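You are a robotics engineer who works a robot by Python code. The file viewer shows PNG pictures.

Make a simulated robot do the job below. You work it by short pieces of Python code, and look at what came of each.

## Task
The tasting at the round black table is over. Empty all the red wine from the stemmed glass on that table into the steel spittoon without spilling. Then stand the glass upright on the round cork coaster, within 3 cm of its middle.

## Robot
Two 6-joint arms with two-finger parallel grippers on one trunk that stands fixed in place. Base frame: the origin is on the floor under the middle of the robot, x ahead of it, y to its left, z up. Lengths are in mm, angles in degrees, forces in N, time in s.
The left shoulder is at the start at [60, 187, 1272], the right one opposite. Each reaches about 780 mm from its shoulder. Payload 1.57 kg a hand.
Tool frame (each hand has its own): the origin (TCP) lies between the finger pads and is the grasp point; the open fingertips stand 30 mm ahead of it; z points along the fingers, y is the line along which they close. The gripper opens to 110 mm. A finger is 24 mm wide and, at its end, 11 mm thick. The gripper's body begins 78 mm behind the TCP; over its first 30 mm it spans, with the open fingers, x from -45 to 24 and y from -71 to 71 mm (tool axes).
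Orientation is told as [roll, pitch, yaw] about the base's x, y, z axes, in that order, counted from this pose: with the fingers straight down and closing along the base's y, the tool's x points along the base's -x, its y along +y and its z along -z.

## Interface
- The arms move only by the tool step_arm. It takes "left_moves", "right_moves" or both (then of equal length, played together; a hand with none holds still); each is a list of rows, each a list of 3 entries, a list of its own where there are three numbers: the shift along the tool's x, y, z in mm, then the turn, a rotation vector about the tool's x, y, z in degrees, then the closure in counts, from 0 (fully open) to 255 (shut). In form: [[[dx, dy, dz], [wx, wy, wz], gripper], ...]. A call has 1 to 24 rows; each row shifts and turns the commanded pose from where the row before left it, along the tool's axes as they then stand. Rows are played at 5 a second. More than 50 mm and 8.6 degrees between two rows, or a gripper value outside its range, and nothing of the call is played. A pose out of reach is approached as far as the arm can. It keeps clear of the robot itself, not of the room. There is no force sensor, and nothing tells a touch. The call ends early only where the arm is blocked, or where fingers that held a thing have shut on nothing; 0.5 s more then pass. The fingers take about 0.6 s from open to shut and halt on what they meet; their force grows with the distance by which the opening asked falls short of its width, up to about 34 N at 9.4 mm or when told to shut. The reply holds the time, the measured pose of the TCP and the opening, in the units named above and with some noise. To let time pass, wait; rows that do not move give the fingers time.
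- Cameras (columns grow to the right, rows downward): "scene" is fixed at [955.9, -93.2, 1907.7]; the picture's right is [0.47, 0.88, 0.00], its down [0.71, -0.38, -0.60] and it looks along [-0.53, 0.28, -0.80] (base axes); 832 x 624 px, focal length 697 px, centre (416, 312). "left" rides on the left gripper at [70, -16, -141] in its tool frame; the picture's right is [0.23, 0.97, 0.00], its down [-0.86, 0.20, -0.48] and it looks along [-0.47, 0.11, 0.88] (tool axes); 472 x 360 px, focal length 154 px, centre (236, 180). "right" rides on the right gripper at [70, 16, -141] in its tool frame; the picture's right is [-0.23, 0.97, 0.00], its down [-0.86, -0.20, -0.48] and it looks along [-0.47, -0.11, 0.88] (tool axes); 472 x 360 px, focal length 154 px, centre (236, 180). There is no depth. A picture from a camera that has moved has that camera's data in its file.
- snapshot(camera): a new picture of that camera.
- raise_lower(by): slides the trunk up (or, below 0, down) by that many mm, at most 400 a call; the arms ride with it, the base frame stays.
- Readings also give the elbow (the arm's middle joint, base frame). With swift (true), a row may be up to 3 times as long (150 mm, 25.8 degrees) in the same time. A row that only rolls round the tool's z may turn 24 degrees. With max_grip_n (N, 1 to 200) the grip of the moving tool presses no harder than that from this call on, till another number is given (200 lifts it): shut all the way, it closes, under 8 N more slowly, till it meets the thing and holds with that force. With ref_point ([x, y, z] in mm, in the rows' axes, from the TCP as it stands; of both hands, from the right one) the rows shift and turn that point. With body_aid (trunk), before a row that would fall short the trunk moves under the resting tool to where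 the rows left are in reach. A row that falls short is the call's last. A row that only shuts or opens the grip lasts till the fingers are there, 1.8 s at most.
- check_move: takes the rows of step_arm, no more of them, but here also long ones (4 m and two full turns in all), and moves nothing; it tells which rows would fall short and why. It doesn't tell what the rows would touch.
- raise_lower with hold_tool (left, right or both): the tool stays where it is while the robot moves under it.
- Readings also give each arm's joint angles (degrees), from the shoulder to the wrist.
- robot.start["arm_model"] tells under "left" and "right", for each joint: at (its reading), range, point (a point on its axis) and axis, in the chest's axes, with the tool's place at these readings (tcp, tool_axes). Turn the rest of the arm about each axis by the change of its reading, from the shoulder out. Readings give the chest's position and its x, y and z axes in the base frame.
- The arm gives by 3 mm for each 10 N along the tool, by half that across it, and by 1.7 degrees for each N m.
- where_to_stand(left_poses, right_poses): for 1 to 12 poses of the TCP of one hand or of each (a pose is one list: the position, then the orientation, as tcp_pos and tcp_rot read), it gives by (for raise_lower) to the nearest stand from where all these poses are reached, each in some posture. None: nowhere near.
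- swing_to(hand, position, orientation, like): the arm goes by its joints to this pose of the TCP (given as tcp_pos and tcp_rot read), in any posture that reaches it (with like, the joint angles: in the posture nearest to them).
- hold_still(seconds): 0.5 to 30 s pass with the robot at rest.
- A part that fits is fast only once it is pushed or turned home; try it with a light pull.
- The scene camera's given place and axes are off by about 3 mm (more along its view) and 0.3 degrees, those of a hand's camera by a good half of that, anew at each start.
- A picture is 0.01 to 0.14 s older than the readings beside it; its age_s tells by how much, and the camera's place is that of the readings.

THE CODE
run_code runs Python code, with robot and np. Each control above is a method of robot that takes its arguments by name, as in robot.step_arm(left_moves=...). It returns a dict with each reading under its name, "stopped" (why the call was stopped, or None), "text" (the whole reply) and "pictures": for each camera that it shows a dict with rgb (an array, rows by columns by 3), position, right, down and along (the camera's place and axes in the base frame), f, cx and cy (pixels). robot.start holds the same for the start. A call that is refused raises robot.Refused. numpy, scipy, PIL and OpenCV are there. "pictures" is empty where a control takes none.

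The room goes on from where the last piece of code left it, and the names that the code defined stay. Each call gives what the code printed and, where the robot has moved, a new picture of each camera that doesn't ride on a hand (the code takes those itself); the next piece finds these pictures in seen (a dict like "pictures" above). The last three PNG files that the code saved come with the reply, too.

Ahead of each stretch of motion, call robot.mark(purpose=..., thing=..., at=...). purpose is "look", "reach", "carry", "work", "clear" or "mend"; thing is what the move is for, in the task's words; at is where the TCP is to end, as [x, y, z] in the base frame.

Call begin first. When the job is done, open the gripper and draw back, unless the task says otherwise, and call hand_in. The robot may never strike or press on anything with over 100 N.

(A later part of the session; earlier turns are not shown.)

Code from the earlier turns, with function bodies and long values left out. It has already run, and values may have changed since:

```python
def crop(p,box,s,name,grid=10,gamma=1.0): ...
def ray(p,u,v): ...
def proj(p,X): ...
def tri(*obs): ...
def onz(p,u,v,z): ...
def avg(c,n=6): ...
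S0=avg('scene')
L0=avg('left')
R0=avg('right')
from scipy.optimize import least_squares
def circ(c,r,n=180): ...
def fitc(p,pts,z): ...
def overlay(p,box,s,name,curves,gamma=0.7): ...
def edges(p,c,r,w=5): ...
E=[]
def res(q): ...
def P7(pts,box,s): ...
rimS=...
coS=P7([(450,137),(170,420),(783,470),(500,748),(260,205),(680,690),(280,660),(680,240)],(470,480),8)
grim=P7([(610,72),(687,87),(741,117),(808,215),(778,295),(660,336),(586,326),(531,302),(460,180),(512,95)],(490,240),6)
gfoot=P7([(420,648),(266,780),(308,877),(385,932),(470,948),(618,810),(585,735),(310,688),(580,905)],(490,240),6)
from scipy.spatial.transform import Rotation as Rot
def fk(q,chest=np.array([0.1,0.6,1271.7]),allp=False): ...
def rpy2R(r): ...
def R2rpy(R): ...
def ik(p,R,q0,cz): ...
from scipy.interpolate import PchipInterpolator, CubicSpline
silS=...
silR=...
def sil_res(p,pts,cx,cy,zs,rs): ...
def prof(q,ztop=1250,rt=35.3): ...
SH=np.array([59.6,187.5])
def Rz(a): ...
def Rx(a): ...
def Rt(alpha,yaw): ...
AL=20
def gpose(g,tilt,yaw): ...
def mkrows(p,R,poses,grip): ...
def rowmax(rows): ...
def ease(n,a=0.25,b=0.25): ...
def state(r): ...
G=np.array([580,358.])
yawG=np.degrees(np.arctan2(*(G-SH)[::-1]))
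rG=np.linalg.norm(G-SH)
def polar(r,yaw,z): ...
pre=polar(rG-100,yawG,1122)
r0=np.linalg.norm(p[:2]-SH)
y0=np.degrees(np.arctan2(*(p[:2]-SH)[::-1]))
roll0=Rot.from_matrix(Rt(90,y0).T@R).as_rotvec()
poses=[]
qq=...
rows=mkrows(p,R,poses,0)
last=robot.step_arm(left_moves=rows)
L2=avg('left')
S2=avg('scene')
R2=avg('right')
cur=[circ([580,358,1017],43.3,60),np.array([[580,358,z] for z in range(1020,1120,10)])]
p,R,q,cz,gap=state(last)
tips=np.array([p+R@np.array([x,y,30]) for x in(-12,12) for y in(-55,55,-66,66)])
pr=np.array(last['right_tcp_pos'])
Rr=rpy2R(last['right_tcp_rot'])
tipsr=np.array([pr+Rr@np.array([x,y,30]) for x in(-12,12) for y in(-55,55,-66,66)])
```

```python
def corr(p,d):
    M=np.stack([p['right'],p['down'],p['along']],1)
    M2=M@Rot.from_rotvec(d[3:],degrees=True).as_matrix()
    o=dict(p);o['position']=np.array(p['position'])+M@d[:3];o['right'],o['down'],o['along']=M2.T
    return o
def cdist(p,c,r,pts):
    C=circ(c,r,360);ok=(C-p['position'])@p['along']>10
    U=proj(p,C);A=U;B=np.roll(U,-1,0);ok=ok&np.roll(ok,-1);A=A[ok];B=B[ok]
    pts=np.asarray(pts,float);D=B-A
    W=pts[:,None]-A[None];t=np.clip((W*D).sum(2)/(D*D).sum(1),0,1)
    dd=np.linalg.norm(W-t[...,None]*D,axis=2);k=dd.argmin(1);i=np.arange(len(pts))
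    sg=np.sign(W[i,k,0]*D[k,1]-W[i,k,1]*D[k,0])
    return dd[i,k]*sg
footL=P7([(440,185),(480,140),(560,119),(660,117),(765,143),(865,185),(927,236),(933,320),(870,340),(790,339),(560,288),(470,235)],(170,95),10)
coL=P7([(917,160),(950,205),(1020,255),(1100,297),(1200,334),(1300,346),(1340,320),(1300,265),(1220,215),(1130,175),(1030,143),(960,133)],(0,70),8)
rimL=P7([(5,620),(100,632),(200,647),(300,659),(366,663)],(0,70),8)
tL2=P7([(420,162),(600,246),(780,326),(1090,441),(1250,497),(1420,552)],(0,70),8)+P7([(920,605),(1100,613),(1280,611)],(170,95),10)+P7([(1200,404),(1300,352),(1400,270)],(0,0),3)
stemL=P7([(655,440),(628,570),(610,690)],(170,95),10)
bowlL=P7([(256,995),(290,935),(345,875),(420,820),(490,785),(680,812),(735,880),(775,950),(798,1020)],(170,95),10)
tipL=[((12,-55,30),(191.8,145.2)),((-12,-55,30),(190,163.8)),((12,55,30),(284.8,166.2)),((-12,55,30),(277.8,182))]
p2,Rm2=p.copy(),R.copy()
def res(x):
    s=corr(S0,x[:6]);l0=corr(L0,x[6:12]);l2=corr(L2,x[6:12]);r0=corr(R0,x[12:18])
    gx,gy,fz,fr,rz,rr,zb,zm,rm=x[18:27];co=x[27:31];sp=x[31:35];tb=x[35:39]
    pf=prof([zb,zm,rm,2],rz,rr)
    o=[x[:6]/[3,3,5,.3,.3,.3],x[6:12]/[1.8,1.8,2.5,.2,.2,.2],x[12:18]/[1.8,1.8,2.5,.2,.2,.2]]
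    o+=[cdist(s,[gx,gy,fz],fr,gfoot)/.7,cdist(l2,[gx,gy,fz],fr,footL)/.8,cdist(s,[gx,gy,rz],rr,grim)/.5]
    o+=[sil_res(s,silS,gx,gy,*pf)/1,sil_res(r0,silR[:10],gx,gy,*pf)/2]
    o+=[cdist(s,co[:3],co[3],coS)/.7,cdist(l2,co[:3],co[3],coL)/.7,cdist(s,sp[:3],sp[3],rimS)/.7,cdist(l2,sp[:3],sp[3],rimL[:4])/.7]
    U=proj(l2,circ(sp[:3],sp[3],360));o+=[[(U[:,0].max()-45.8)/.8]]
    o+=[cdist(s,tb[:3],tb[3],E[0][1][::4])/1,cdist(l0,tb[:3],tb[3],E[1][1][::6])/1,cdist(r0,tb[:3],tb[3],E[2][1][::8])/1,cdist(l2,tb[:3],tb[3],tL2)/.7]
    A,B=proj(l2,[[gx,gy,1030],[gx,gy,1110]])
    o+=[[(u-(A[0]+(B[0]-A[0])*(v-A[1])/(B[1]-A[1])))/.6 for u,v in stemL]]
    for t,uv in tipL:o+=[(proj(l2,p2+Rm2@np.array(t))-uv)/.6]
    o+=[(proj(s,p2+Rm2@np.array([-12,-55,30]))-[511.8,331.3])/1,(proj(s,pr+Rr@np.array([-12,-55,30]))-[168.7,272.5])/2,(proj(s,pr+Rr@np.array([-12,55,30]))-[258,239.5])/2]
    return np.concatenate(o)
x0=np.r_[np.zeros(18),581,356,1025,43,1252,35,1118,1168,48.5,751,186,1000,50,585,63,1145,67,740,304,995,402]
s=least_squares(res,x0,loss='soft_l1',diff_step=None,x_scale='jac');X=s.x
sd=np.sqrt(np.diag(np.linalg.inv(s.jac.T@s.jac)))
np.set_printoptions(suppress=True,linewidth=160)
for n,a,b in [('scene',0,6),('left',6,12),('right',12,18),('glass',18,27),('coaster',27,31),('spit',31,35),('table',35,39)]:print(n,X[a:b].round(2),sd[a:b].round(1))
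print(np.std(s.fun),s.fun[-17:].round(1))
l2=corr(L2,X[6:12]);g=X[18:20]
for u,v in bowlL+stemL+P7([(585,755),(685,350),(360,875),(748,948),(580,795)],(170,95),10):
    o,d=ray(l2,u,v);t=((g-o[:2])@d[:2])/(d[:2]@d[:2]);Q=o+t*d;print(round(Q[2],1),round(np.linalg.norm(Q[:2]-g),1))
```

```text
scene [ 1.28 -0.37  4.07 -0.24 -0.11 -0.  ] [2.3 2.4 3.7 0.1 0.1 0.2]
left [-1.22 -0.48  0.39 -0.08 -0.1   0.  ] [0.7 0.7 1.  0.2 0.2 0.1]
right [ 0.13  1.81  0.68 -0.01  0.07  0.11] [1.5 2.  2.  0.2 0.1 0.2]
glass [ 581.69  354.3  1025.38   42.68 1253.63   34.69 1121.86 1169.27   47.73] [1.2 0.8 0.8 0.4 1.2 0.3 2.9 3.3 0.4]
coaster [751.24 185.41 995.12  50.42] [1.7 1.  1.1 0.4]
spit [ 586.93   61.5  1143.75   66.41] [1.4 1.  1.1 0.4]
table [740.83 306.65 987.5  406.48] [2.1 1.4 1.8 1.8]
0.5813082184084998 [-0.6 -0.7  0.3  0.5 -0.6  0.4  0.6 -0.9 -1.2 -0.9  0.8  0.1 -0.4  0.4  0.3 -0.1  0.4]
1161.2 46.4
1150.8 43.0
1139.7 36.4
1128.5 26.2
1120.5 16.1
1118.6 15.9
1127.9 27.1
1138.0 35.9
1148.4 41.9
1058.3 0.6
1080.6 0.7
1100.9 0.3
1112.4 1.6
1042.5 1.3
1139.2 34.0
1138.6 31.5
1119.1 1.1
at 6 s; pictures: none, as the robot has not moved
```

```python
dS,dL,dR=X[:6].copy(),X[6:12].copy(),X[12:18].copy()
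G=X[18:20].copy();CO=X[27:30].copy();SP=X[31:34].copy()
FW=6;GZ=1078
yawG=np.degrees(np.arctan2(*(G-SH)[::-1]))
from scipy.spatial.transform import Slerp
def line(p,R,p2,R2,ss):
    sl=Slerp([0,1],Rot.from_matrix([R,R2]));return [(p+(p2-p)*s,sl(min(s,1)).as_matrix()) for s in ss]
pg,Rg=gpose([*G,GZ],0,yawG)
p,R,q,cz,gap=state(last)
poses=line(p,R,pg,Rg,ease(8,.25,.45))
rows=mkrows(p,R,poses,[20,45,70,95,120,145,170,170]);print(rowmax(rows),robot.check_move(left_moves=rows)['text'])
robot.mark(purpose='reach',thing='stemmed glass',at=pg.round().tolist())
last=robot.step_arm(left_moves=rows);print(last['text'],pg)
L3=avg('left');p,R,q,cz,gap=state(last)
gp=p+FW*R[:,2]
overlay(corr(L3,dL),(140,60,340,220),6,'a.png',[circ([*G,1025.4],42.7,60),np.array([[gp[0],gp[1],z] for z in range(1028,1120,10)])])
crop(avg('scene'),(440,220,680,420),5,'b.png',gamma=.7,grid=20)
```

```text
(np.float64(19.965958654670203), np.float64(1.554781656696528)) every row is in reach
t: 7.7
left_tcp_pos: [576.9, 353.9, 1078.8]
left_tcp_rot: [-0.4, -70.0, 18.3]
left_finger_gap: 36.1
left_joint angles: [17.7, 33.2, 0.0, 123.7, 0.0, -46.9, 0.2]
left_elbow: [234.9, 242.1, 1382.8]
right_tcp_pos: [342.8, -44.0, 1302.3]
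right_tcp_rot: [-0.2, 0.2, 0.0]
right_finger_gap: 109.9
right_joint angles: [-26.9, 10.8, 0.0, 61.3, 0.0, 108.0, 26.9]
right_elbow: [135.4, -150.3, 1436.9]
left joints allow a turn about the tool's z of: [170.0, -170.0]
trunk travel left (down, up): [-690.0, 300.0]
chest position: [0.9, 1.0, 1161.0]
chest axes: [[1.0, 0.0, -0.001], [0.0, 1.0, -0.0007], [0.001, 0.0007, 1.0]] [ 576.31774414  352.58383867 1080.05212086]
at 8 s; pictures: scene, a.png, b.png
```

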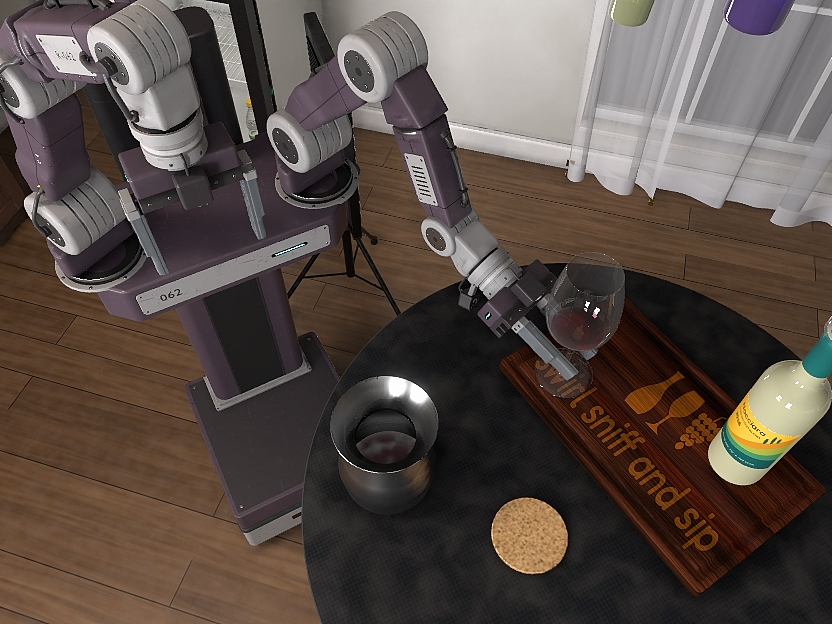

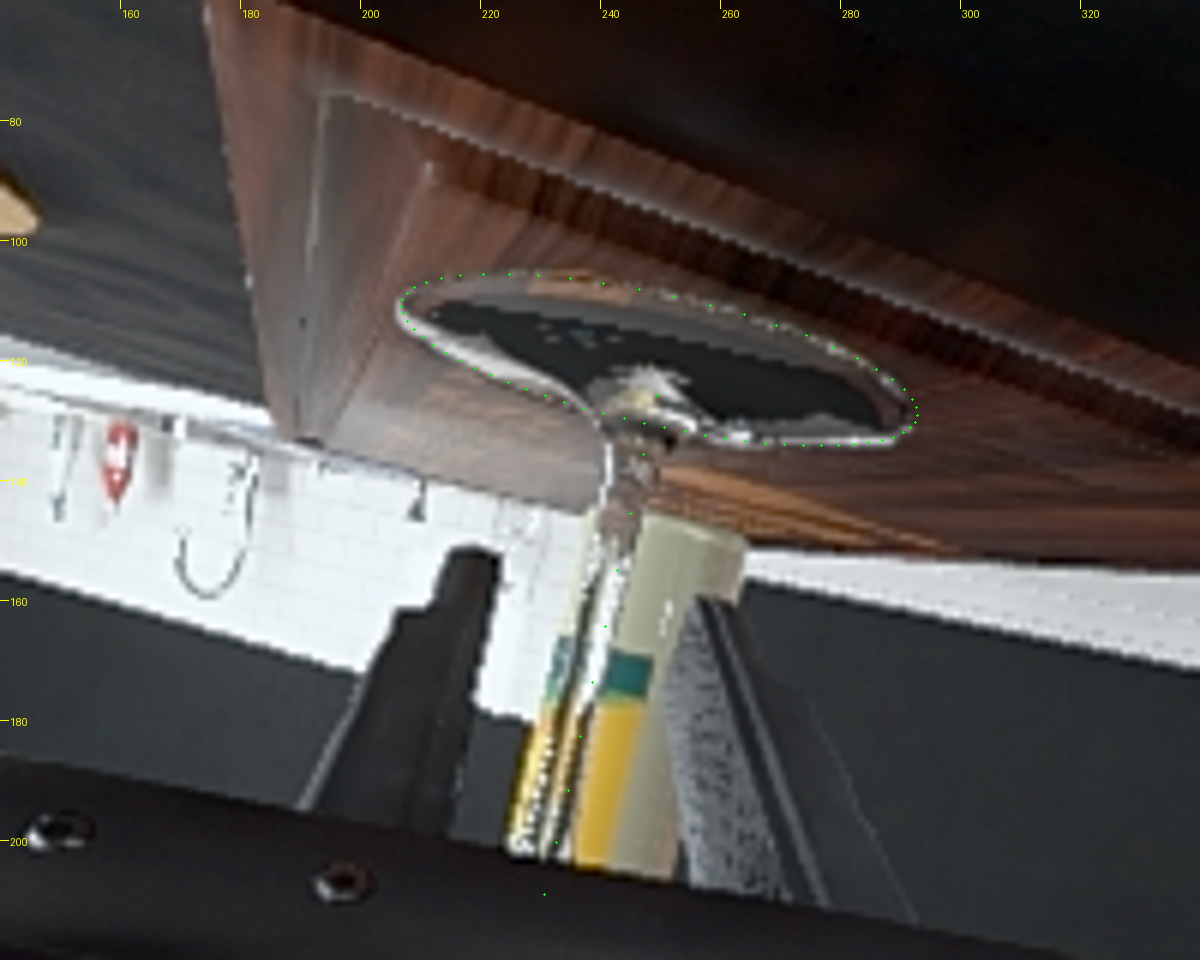

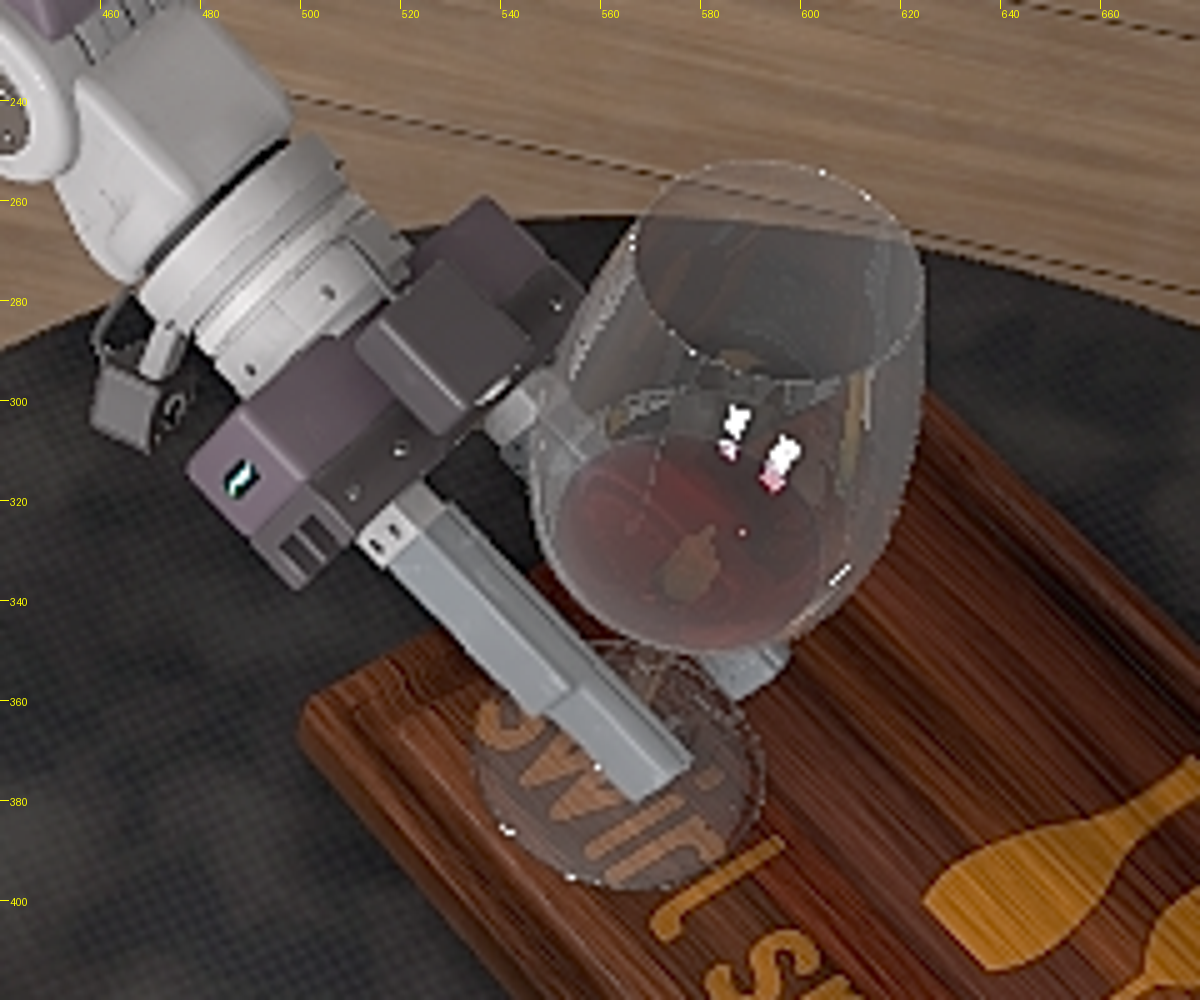

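```python
last=robot.step_arm(left_moves=[[[0,-1.4,0],[0,0,0],205],[[0,0,0],[0,0,0],255]],max_grip_n=24);print(last['text'])
L4=avg('left');S4=avg('scene');p,R,q,cz,gap=state(last)
gp=p+FW*R[:,2]
overlay(corr(L4,dL),(140,60,340,220),6,'a.png',[circ([*G,1025.4],42.7,60),np.array([[gp[0],gp[1],z] for z in range(1028,1120,10)])])
overlay(corr(S4,dS),(440,220,680,420),5,'b.png',[circ([*G,1025.4],42.7,60),circ([*G,1253.6],34.7,60)])
print([onz(corr(S4,dS),u,v,1024).round() for u,v in [(501,361),(699,592),(826,490),(737,458)]])
```

```text
t: 9.1
left_tcp_pos: [578.0, 350.5, 1080.4]
left_tcp_rot: [-0.4, -70.3, 18.0]
left_finger_gap: 7.1
left_joint angles: [17.4, 33.4, 0.0, 123.9, 0.5, -47.6, -0.1]
left_elbow: [237.9, 243.7, 1383.4]
right_tcp_pos: [342.4, -44.0, 1302.3]
right_tcp_rot: [-0.2, 0.2, 0.0]
right_finger_gap: 109.9
right_joint angles: [-26.9, 10.8, 0.0, 61.3, 0.0, 108.0, 26.9]
right_elbow: [135.4, -150.3, 1436.9]
left joints allow a turn about the tool's z of: [170.0, -170.0]
trunk travel left (down, up): [-690.0, 300.0]
chest position: [0.6, 1.0, 1160.9]
chest axes: [[1.0, 0.0001, -0.0008], [-0.0001, 1.0, -0.0007], [0.0008, 0.0007, 1.0]]
[array([ 520.,  284., 1024.]), array([ 914.,  318., 1024.]), array([ 894.,  554., 1024.]), array([ 804.,  483., 1024.])]
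at 9 s; pictures: scene, a.png, b.png
```

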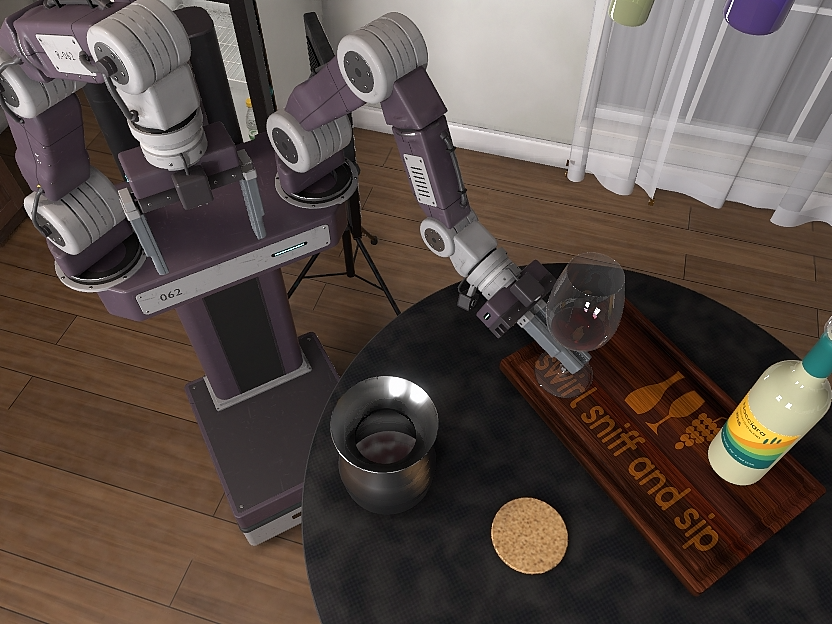

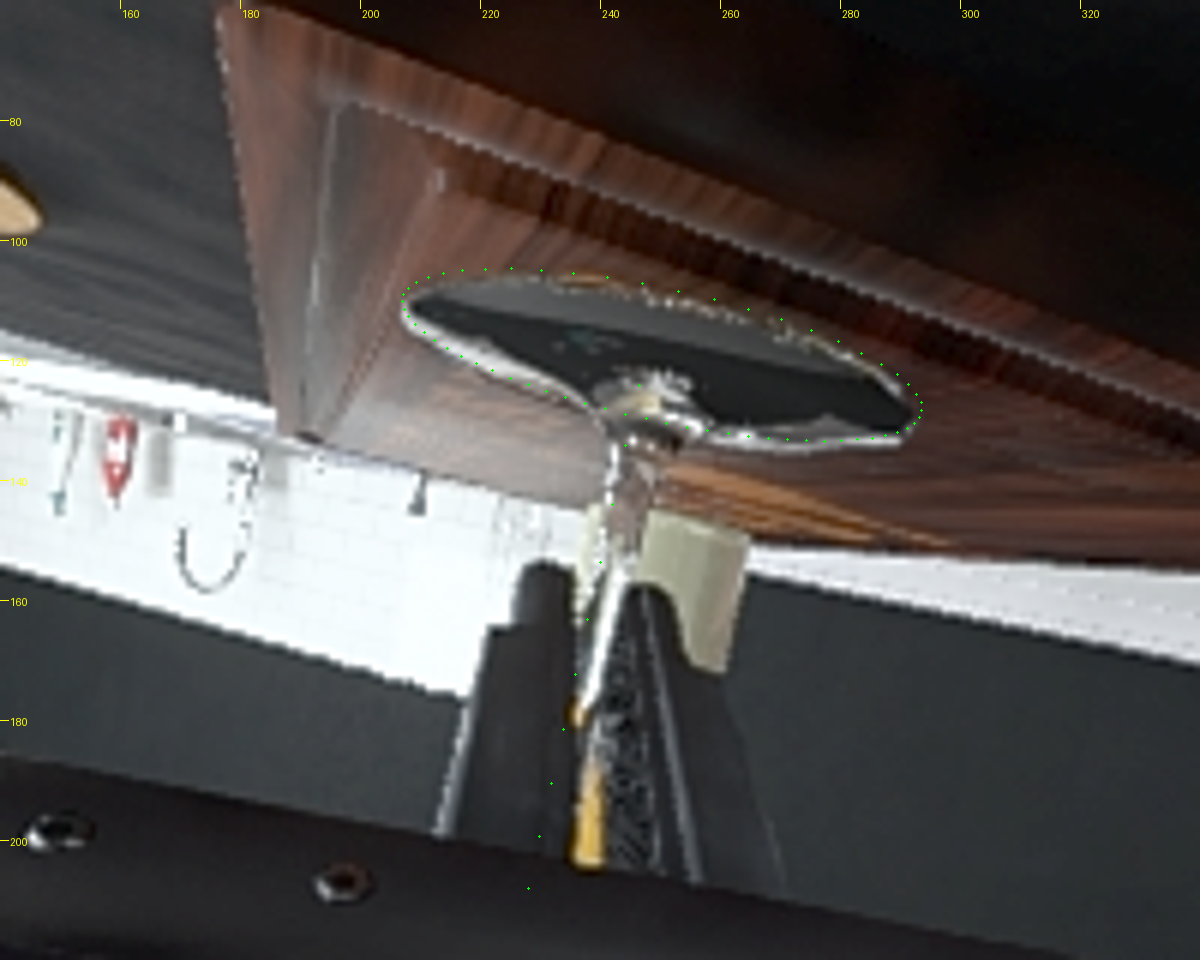

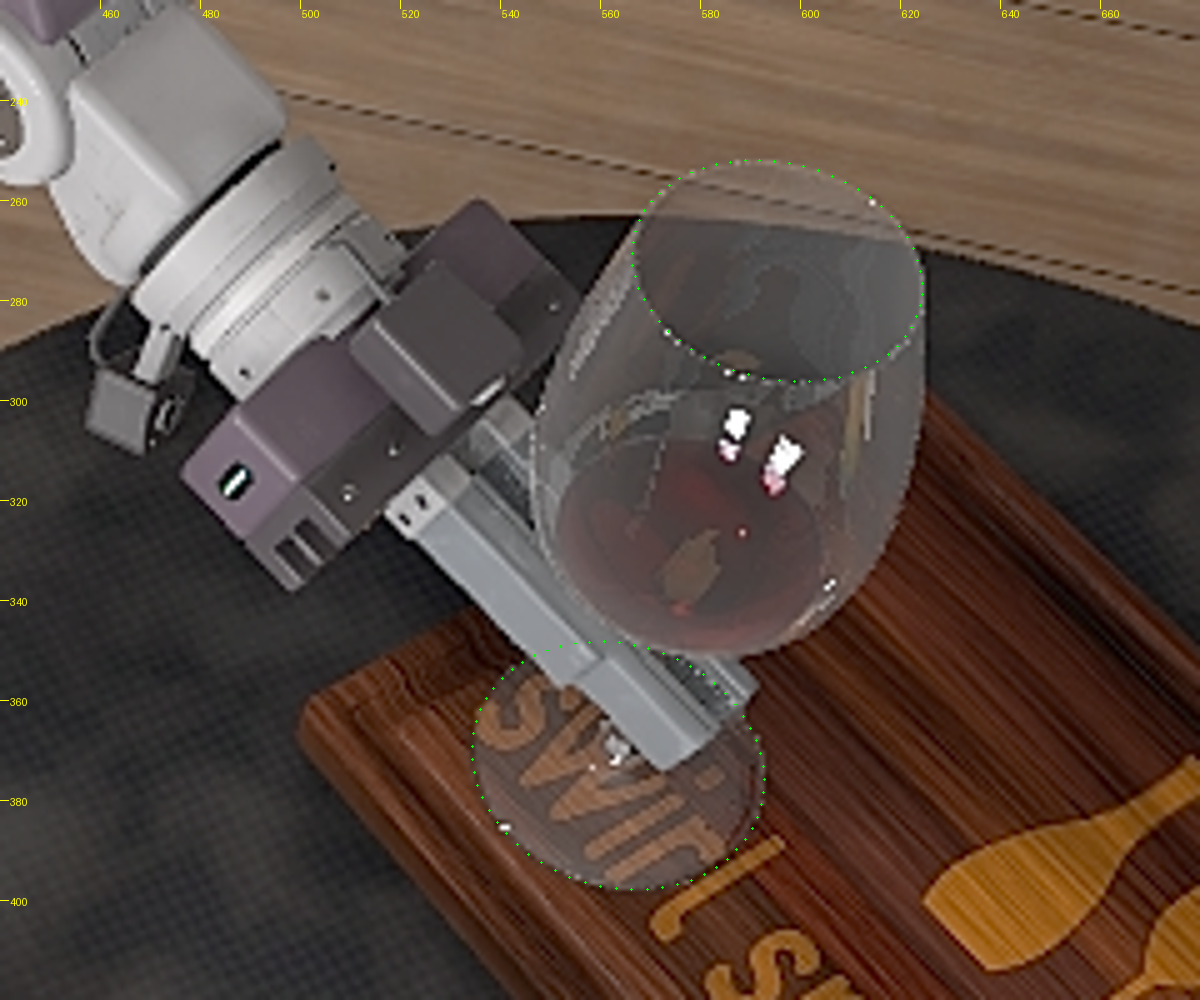

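```python
hs=np.array([1116,1119.5,1128,1139,1150,1161,1172,1190,1210,1232,1253.6])-GZ
rs_=np.array([4,16,26.6,36.2,42.7,46.4,47.7,47,44.7,40.5,34.7])
pf=PchipInterpolator(hs,rs_);HR=hs[-1];RR=34.7
gx,gy,gz=np.meshgrid(np.arange(-48,48,1.)+.5,np.arange(-48,48,1.)+.5,np.arange(41,HR,1.)+.5,indexing='ij')
ins=np.hypot(gx,gy)<pf(gz)-1.2;V=np.stack([gx[ins],gy[ins],gz[ins]],1)
print('wine ml',(V[:,2]<1139-GZ).sum()/1000)
for t in [65,75,80,85,90,95,100,105,110]:
    up=Rx(t)[2];print(t,((V-[0,-33.5,HR])@up<0).sum()/1000,end='; ')
surf=np.vstack([circ([0,0,h],pf(h),48) for h in np.linspace(hs[0],HR,30)]+[circ([0,0,-54],42.7,48)])
spit=np.vstack([circ(SP,66.4,90),circ(SP-[0,0,20],52,60),circ(SP-[0,0,70],60,60),circ(SP-[0,0,100],67,60),circ(SP-[0,0,125],65,60)])
from scipy.spatial import cKDTree
KT=cKDTree(spit)
hand=np.array([[x,y,z] for x in(-45,-20,0,24) for y in np.linspace(-71,71,9) for z in(-78,-100,-125)]+[[45*np.cos(a),45*np.sin(a),z] for a in np.arange(0,6.28,.5) for z in range(-260,-125,20)]+[[x,y,z] for x in(60,90) for y in(-32,0) for z in(-165,-135)]+[[x,y,z] for x in(-12,12) for y in(-20,20) for z in range(-70,31,20)])
def gp2(g,tilt,yaw,spin):
    RG=Rz(yaw)@Rx(tilt)@Rz(spin);R=RG@Rt(AL,0)
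    return np.array(g,float)-FW*R[:,2],R,RG
def fromlip(tilt,yaw,back,up):
    lip=SP+Rz(yaw)@np.array([0,back,0])+[0,0,up]
    return lip-Rz(yaw)@Rx(tilt)@np.array([0,-RR,HR])
def report(keys,q,every=1):
    poses=[]
    for i,k in enumerate(keys):
        pp,R_,RG=gp2(k[:3],*k[3:]);q,e=ik(pp,R_,q,cz);poses.append((pp,R_))
        Sg=k[:3]+surf@RG.T;H=pp+hand@R_.T
        if i%every==0 or i==len(keys)-1: print(np.round(k),q.round(),'clr',round(KT.query(Sg)[0].min()),round(KT.query(H)[0].min()),'low',round(Sg[:,2].min()),round(H[:,2].min()))
    return poses,q
print()
YP=-3
tt=[65,80,90,100,110,120,130]
fup=PchipInterpolator(tt,[60,42,33,26,22,20,20]);fback=PchipInterpolator(tt,[20,18,17,15,12,9,6]);fspin=PchipInterpolator(tt,[-10,-14,-17,-19,-21,-23,-25])
def pourkey(t): return np.r_[fromlip(t,YP,float(fback(t)),float(fup(t))),t,YP,float(fspin(t))]
K=np.array([[*G,GZ,0,yawG,0],[G[0],G[1]-2,GZ+28,0,yawG-.3,0],[586,322,1138,12,11,-2],[592,278,1158,42,2,-6],pourkey(65)])
sp1=PchipInterpolator([0,.2,.47,.76,1],K)
keys1=sp1(ease(20,.2,.25))
poses1,q1=report(keys1,q,2)
keys2=np.array([pourkey(t) for t in range(70,131,10)]);_,q2=report(keys2,q1)
rows=mkrows(pg,Rg,poses1,255);print(rowmax(rows),robot.check_move(left_moves=rows)['text'])
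```

```text
wine ml 44.464
65 312.378; 75 184.684; 80 126.304; 85 76.126; 90 41.326; 95 13.618; 100 1.91; 105 0.014; 110 0.0; 
[ 582.  354. 1079.    0.   18.    0.] [ 18.  33.   0. 124.  -0. -47.   0.] clr 181 144 low 1025 1043
[ 582.  354. 1089.    0.   18.    0.] [ 18.  32.   0. 123.  -0. -45.   0.] clr 182 143 low 1035 1052
[ 582.  352. 1105.    0.   17.    0.] [ 18.  29.   0. 123.  -0. -42.   0.] clr 181 142 low 1051 1069
[ 583.  343. 1122.    3.   15.   -1.] [ 17.  26.   0. 123.  -1. -39.  -3.] clr 174 134 low 1065 1084
[ 586.  324. 1136.   11.   12.   -2.] [ 15.  23.   0. 123.  -3. -36. -10.] clr 151 120 low 1075 1096
[ 588.  305. 1148.   22.    8.   -3.] [ 13.  21.   0. 123.  -1. -34. -23.] clr 122 101 low 1082 1106
[ 591.  285. 1156.   37.    3.   -5.] [  9.  20.   0. 124.   4. -34. -41.] clr 86 78 low 1088 1117
[ 594.  269. 1159.   50.    0.   -7.] [  7.  20.   0. 124.   8. -35. -58.] clr 56 66 low 1092 1118
[ 596.  260. 1161.   60.   -2.   -9.] [  5.  20.   0. 124.  11. -37. -70.] clr 34 62 low 1097 1115
[ 597.  256. 1161.   64.   -3.  -10.] [  4.  20.   0. 124.  12. -37. -76.] clr 24 62 low 1099 1114
[ 597.  255. 1161.   65.   -3.  -10.] [  4.  20.   0. 124.  12. -38. -77.] clr 22 63 low 1100 1114
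[ 597.  257. 1170.   70.   -3.  -11.] [  3.  19.   0. 123.  15. -36. -84.] clr 22 67 low 1111 1122
[ 597.  258. 1189.   80.   -3.  -14.] [   2.   17.    0.  121.   24.  -34. -101.] clr 21 75 low 1138 1143
[ 597.  254. 1211.   90.   -3.  -17.] [  -1.   15.    0.  119.   36.  -32. -122.] clr 22 82 low 1164 1162
[ 596.  243. 1234.  100.   -3.  -19.] [  -5.   14.    0.  117.   48.  -35. -142.] clr 24 86 low 1167 1176
[ 596.  226. 1258.  110.   -3.  -21.] [ -10.   13.    0.  114.   59.  -40. -161.] clr 29 90 low 1166 1193
[ 594.  205. 1282.  120.   -3.  -23.] [ -16.   14.    0.  110.   66.  -46. -176.] clr 36 95 low 1164 1211
[ 593.  180. 1303.  130.   -3.  -25.] [ -22.   15.    0.  106.   71.  -54. -190.] clr 45 103 low 1164 1229
(np.float64(11.804272362157695), np.float64(8.032859017809288)) every row is in reach
at 9 s; pictures: scene
```

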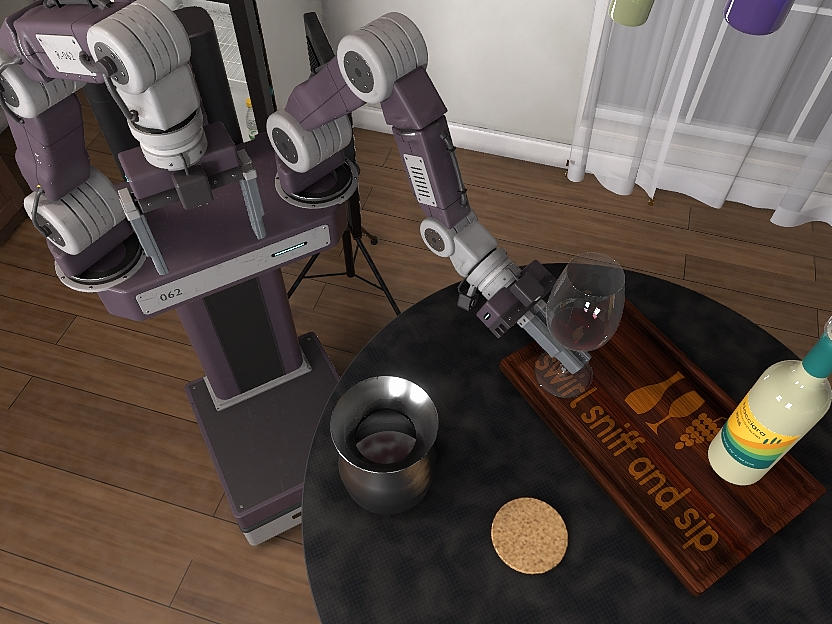

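```python
YP=-14
fspin=PchipInterpolator(tt,[-6,-9,-11,-13,-14,-15,-16])
K=np.array([[*G,GZ,0,yawG,0],[G[0],G[1]-2,GZ+28,0,yawG-.3,0],[593,324,1138,12,9,-1],[615,277,1158,42,-5,-4],pourkey(65)])
sp1=PchipInterpolator([0,.17,.42,.75,1],K)
keys1=sp1(ease(23,.18,.22))
poses1,q1=report(keys1,q,2)
keys2=np.array([pourkey(t) for t in range(70,131,10)]);_,q2=report(keys2,q1)
rows=mkrows(pg,Rg,poses1,255);print(rowmax(rows),robot.check_move(left_moves=rows)['text'])
```

```text
[ 582.  354. 1079.    0.   18.    0.] [ 18.  33.   0. 124.  -0. -47.   0.] clr 181 144 low 1025 1043
[ 582.  354. 1088.    0.   18.    0.] [ 18.  32.   0. 123.  -0. -45.   0.] clr 182 143 low 1034 1052
[ 582.  353. 1104.    0.   17.    0.] [ 18.  29.   0. 123.  -0. -42.   0.] clr 182 142 low 1050 1068
[ 584.  345. 1120.    3.   15.   -0.] [ 17.  26.   0. 123.  -2. -39.  -2.] clr 176 136 low 1064 1082
[ 591.  330. 1134.    9.   11.   -1.] [ 16.  24.   0. 122.  -5. -36.  -7.] clr 157 124 low 1074 1093
[ 597.  315. 1143.   17.    6.   -1.] [ 15.  23.   0. 121.  -7. -35. -13.] clr 136 111 low 1079 1101
[ 604.  299. 1151.   27.    2.   -2.] [ 14.  23.   0. 120.  -8. -34. -23.] clr 111 93 low 1084 1108
[ 612.  283. 1157.   38.   -3.   -4.] [ 12.  23.   0. 119.  -9. -34. -34.] clr 85 77 low 1088 1115
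[ 619.  270. 1159.   48.   -7.   -5.] [ 11.  24.   0. 118. -10. -36. -44.] clr 61 65 low 1091 1116
[ 627.  258. 1161.   57.  -11.   -5.] [ 10.  26.   0. 117. -10. -38. -53.] clr 40 60 low 1095 1111
[ 632.  252. 1161.   63.  -13.   -6.] [  9.  27.   0. 116. -11. -40. -59.] clr 27 59 low 1098 1109
[ 634.  250. 1161.   65.  -14.   -6.] [  9.  27.   0. 116. -11. -40. -61.] clr 22 59 low 1099 1108
[ 634.  252. 1170.   70.  -14.   -7.] [  9.  26.   0. 116.  -9. -39. -67.] clr 22 64 low 1111 1116
[ 635.  253. 1189.   80.  -14.   -9.] [  8.  24.   0. 115.  -5. -38. -80.] clr 21 72 low 1138 1135
[ 634.  248. 1211.   90.  -14.  -11.] [  6.  21.   0. 115.   1. -36. -94.] clr 22 78 low 1164 1154
[ 631.  238. 1234.  100.  -14.  -13.] [   3.   19.    0.  115.    9.  -35. -111.] clr 24 82 low 1167 1168
[ 627.  222. 1258.  110.  -14.  -14.] [  -1.   17.    0.  115.   18.  -38. -127.] clr 29 85 low 1166 1184
[ 622.  201. 1282.  120.  -14.  -15.] [  -6.   15.    0.  115.   26.  -41. -143.] clr 36 89 low 1164 1201
[ 616.  176. 1303.  130.  -14.  -16.] [ -11.   14.    0.  115.   32.  -45. -157.] clr 45 96 low 1164 1218
(np.float64(10.573016125968975), np.float64(6.166436085779208)) every row is in reach
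at 9 s; pictures: scene
```

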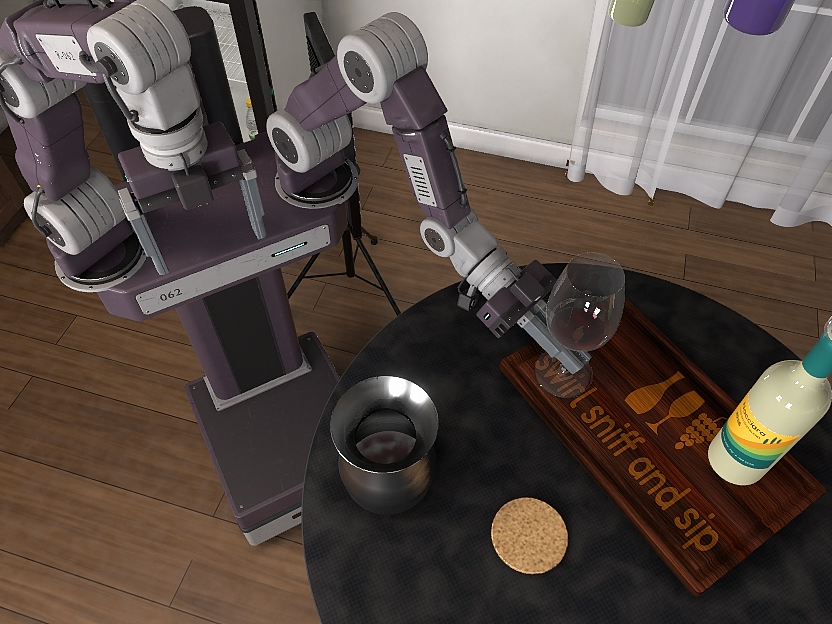

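```python
keys1=sp1(0.86*ease(20,.18,.25))
poses1=[gp2(k[:3],*k[3:])[:2] for k in keys1]
pc=np.array([577.2,351.9,1079.8])
rows=mkrows(pc,Rg,poses1,255);print(rowmax(rows))
robot.mark(purpose='carry',thing='stemmed glass to the steel spittoon',at=poses1[-1][0].round().tolist())
last=robot.step_arm(left_moves=rows);print(last['text'],last['stopped'],poses1[-1][0],R2rpy(poses1[-1][1]))
pc,Rc=poses1[-1]
def glasscurves(p,R):
    RG=R@Rt(AL,0).T;g=p+FW*R[:,2]
    return [g+circ([0,0,HR],RR,40)@RG.T,g+circ([0,0,1025.4-GZ],42.7,40)@RG.T]
L5=avg('left');S5=avg('scene');p,R,q,cz,gap=state(last)
overlay(corr(L5,dL),(0,0,472,360),3,'a.png',glasscurves(p,R)+[circ(SP,66.4,60),circ(CO,50.4,40)])
overlay(corr(S5,dS),(320,260,640,530),4,'b.png',glasscurves(p,R)+[circ(SP,66.4,60)])
```

```text
(np.float64(10.741720579125115), np.float64(6.2101153773500855))
t: 13.6
left_tcp_pos: [616.4, 263.1, 1162.1]
left_tcp_rot: [71.1, -34.1, -75.2]
left_finger_gap: 7.1
left_joint angles: [10.3, 24.4, 0.0, 118.3, -10.0, -37.5, -48.3]
left_elbow: [204.6, 214.6, 1409.7]
right_tcp_pos: [342.8, -44.0, 1302.3]
right_tcp_rot: [-0.2, 0.2, 0.0]
right_finger_gap: 109.9
right_joint angles: [-26.9, 10.7, 0.0, 61.3, 0.0, 108.0, 26.9]
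right_elbow: [135.4, -150.3, 1436.9]
left joints allow a turn about the tool's z of: [120.0, -220.0]
trunk travel left (down, up): [-690.0, 300.0]
chest position: [1.2, 1.0, 1160.9]
chest axes: [[1.0, 0.0, -0.0013], [0.0, 1.0, -0.0007], [0.0013, 0.0007, 1.0]] None [ 617.27204127  263.66243257 1161.53720749] [ 70.80919412 -33.66150809 -74.96377837]
at 14 s; pictures: scene, a.png, b.png
```

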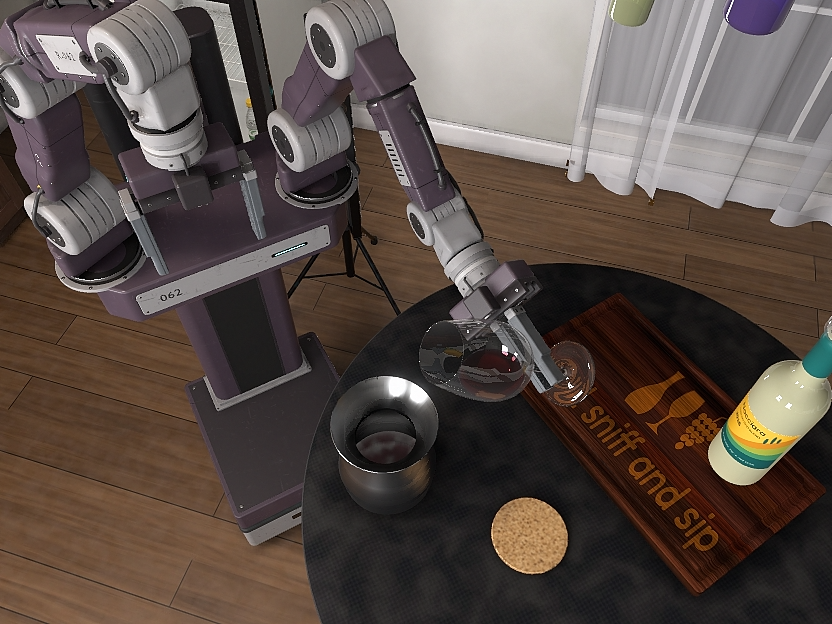

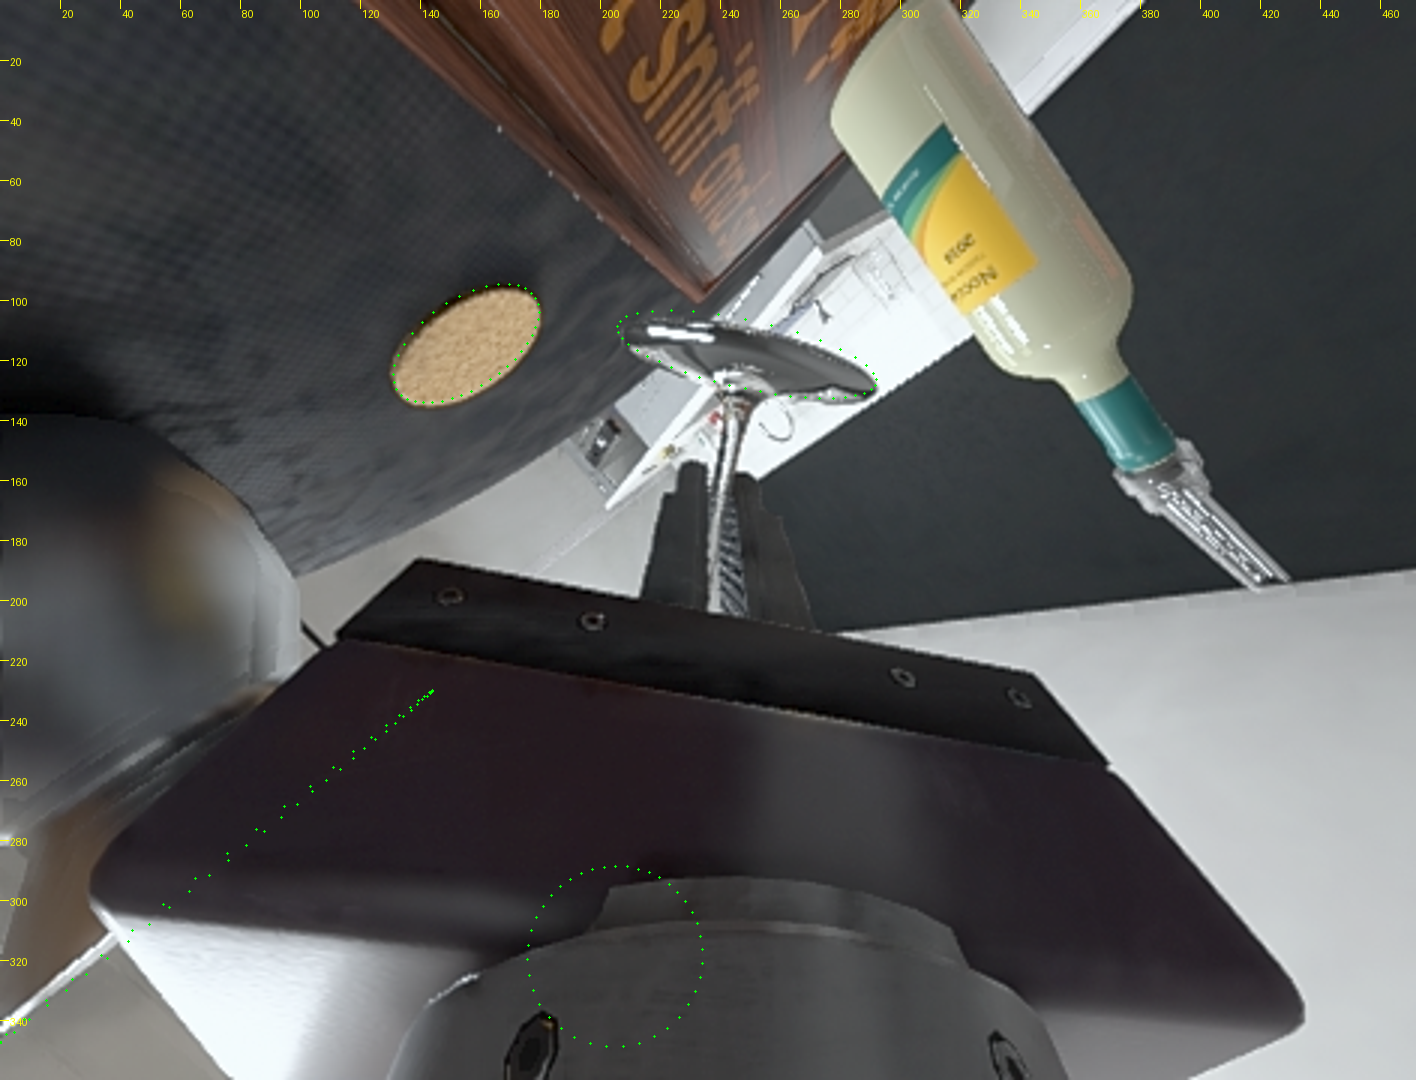

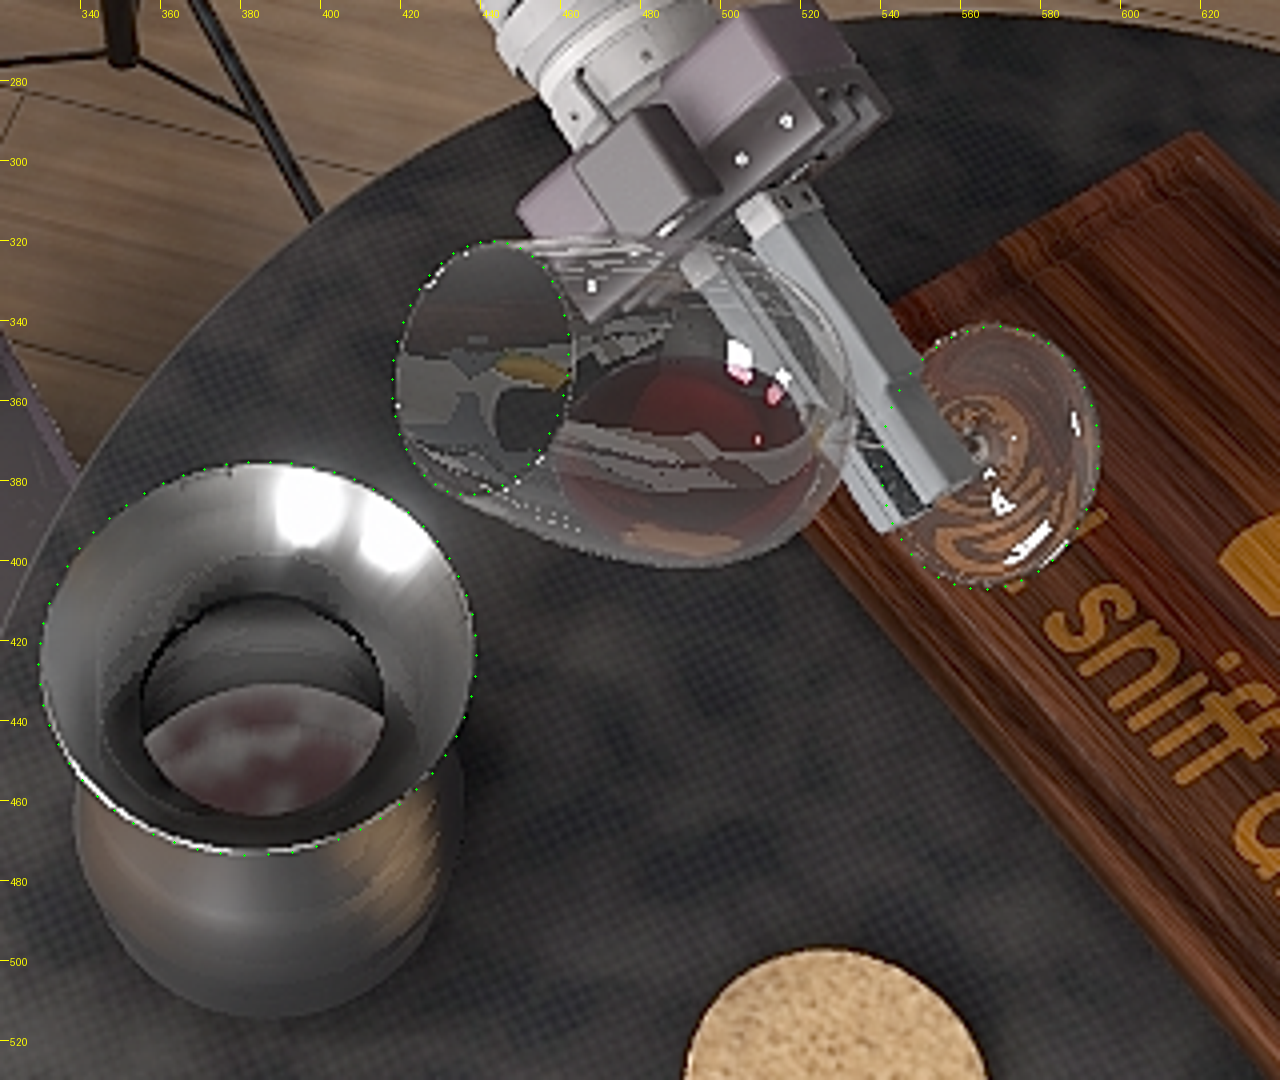

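```python
fback=PchipInterpolator(tt,[20,14,10,8,6,5,4]);fup=PchipInterpolator(tt,[60,44,34,26,21,18,18])
k0=keys1[-1]
KK=np.array([k0]+[pourkey(t) for t in range(65,131,5)])
pk=PchipInterpolator(KK[:,3],KK)
st=np.r_[[2,4.5,6,6,5,4,3,2.2],[1.6]*12,[2,2,1.8,1.2]];ts=k0[3]+np.cumsum(st);print(ts.round())
poses2,q2=report(pk(ts),q,3)
rows=mkrows(pc,Rc,poses2,255);chk=robot.check_move(left_moves=rows)['text'];print(rowmax(rows),chk)
assert 'every row' in chk
robot.mark(purpose='work',thing='pour the red wine into the steel spittoon',at=poses2[-1][0].round().tolist())
last=robot.step_arm(left_moves=rows);print(last['text'],last['stopped'],poses2[-1][0],R2rpy(poses2[-1][1]))
pc,Rc=poses2[-1]
S6=robot.snapshot(camera='scene')['pictures']['scene'];p,R,q,cz,gap=state(last)
overlay(corr(S6,dS),(320,260,640,530),4,'b.png',glasscurves(p,R))
```

```text
[ 54.  59.  65.  71.  76.  80.  83.  85.  86.  88.  90.  91.  93.  94.  96.  98.  99. 101. 102. 104. 106. 108. 110. 111.]
[ 626.  260. 1160.   54.  -10.   -5.] [ 10.  25.   0. 117. -11. -37. -50.] clr 45 60 low 1094 1112
[ 634.  251. 1172.   71.  -14.   -7.] [  9.  26.   0. 116.  -9. -39. -68.] clr 22 63 low 1114 1118
[ 633.  247. 1197.   83.  -14.  -10.] [  7.  23.   0. 116.  -3. -37. -84.] clr 22 69 low 1148 1142
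[ 632.  243. 1208.   88.  -14.  -11.] [  5.  21.   0. 116.   1. -36. -92.] clr 22 71 low 1164 1153
[ 631.  239. 1218.   93.  -14.  -12.] [   4.   20.    0.  116.    5.  -36. -100.] clr 23 73 low 1166 1158
[ 630.  234. 1229.   98.  -14.  -13.] [   2.   19.    0.  115.    9.  -36. -108.] clr 24 75 low 1167 1165
[ 628.  228. 1240.  102.  -14.  -13.] [   1.   18.    0.  116.   13.  -36. -116.] clr 25 77 low 1167 1171
[ 626.  219. 1253.  108.  -14.  -14.] [  -1.   17.    0.  116.   18.  -38. -125.] clr 28 79 low 1166 1180
[ 625.  214. 1260.  111.  -14.  -14.] [  -3.   16.    0.  116.   20.  -38. -129.] clr 30 80 low 1164 1184
(np.float64(11.08178929595758), np.float64(6.263280370540665)) every row is in reach
t: 18.6
left_tcp_pos: [619.7, 213.7, 1261.1]
left_tcp_rot: [84.3, 24.2, -82.5]
left_finger_gap: 7.3
left_joint angles: [-2.9, 16.0, 0.0, 116.0, 20.7, -38.6, -129.6]
left_elbow: [171.7, 182.9, 1426.3]
right_tcp_pos: [342.8, -44.4, 1302.2]
right_tcp_rot: [-0.2, 0.2, 0.0]
right_finger_gap: 109.9
right_joint angles: [-26.9, 10.8, 0.0, 61.3, 0.0, 108.0, 26.9]
right_elbow: [135.4, -150.3, 1436.9]
left joints allow a turn about the tool's z of: [40.0, -300.0]
trunk travel left (down, up): [-690.0, 300.0]
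chest position: [0.9, 0.6, 1161.0]
chest axes: [[1.0, 0.0, -0.0011], [0.0, 1.0, -0.0004], [0.0011, 0.0004, 1.0]] None [ 619.11622044  213.19683938 1260.17458574] [ 84.25092537  24.47915382 -82.6241649 ]
at 19 s; pictures: scene, b.png
```

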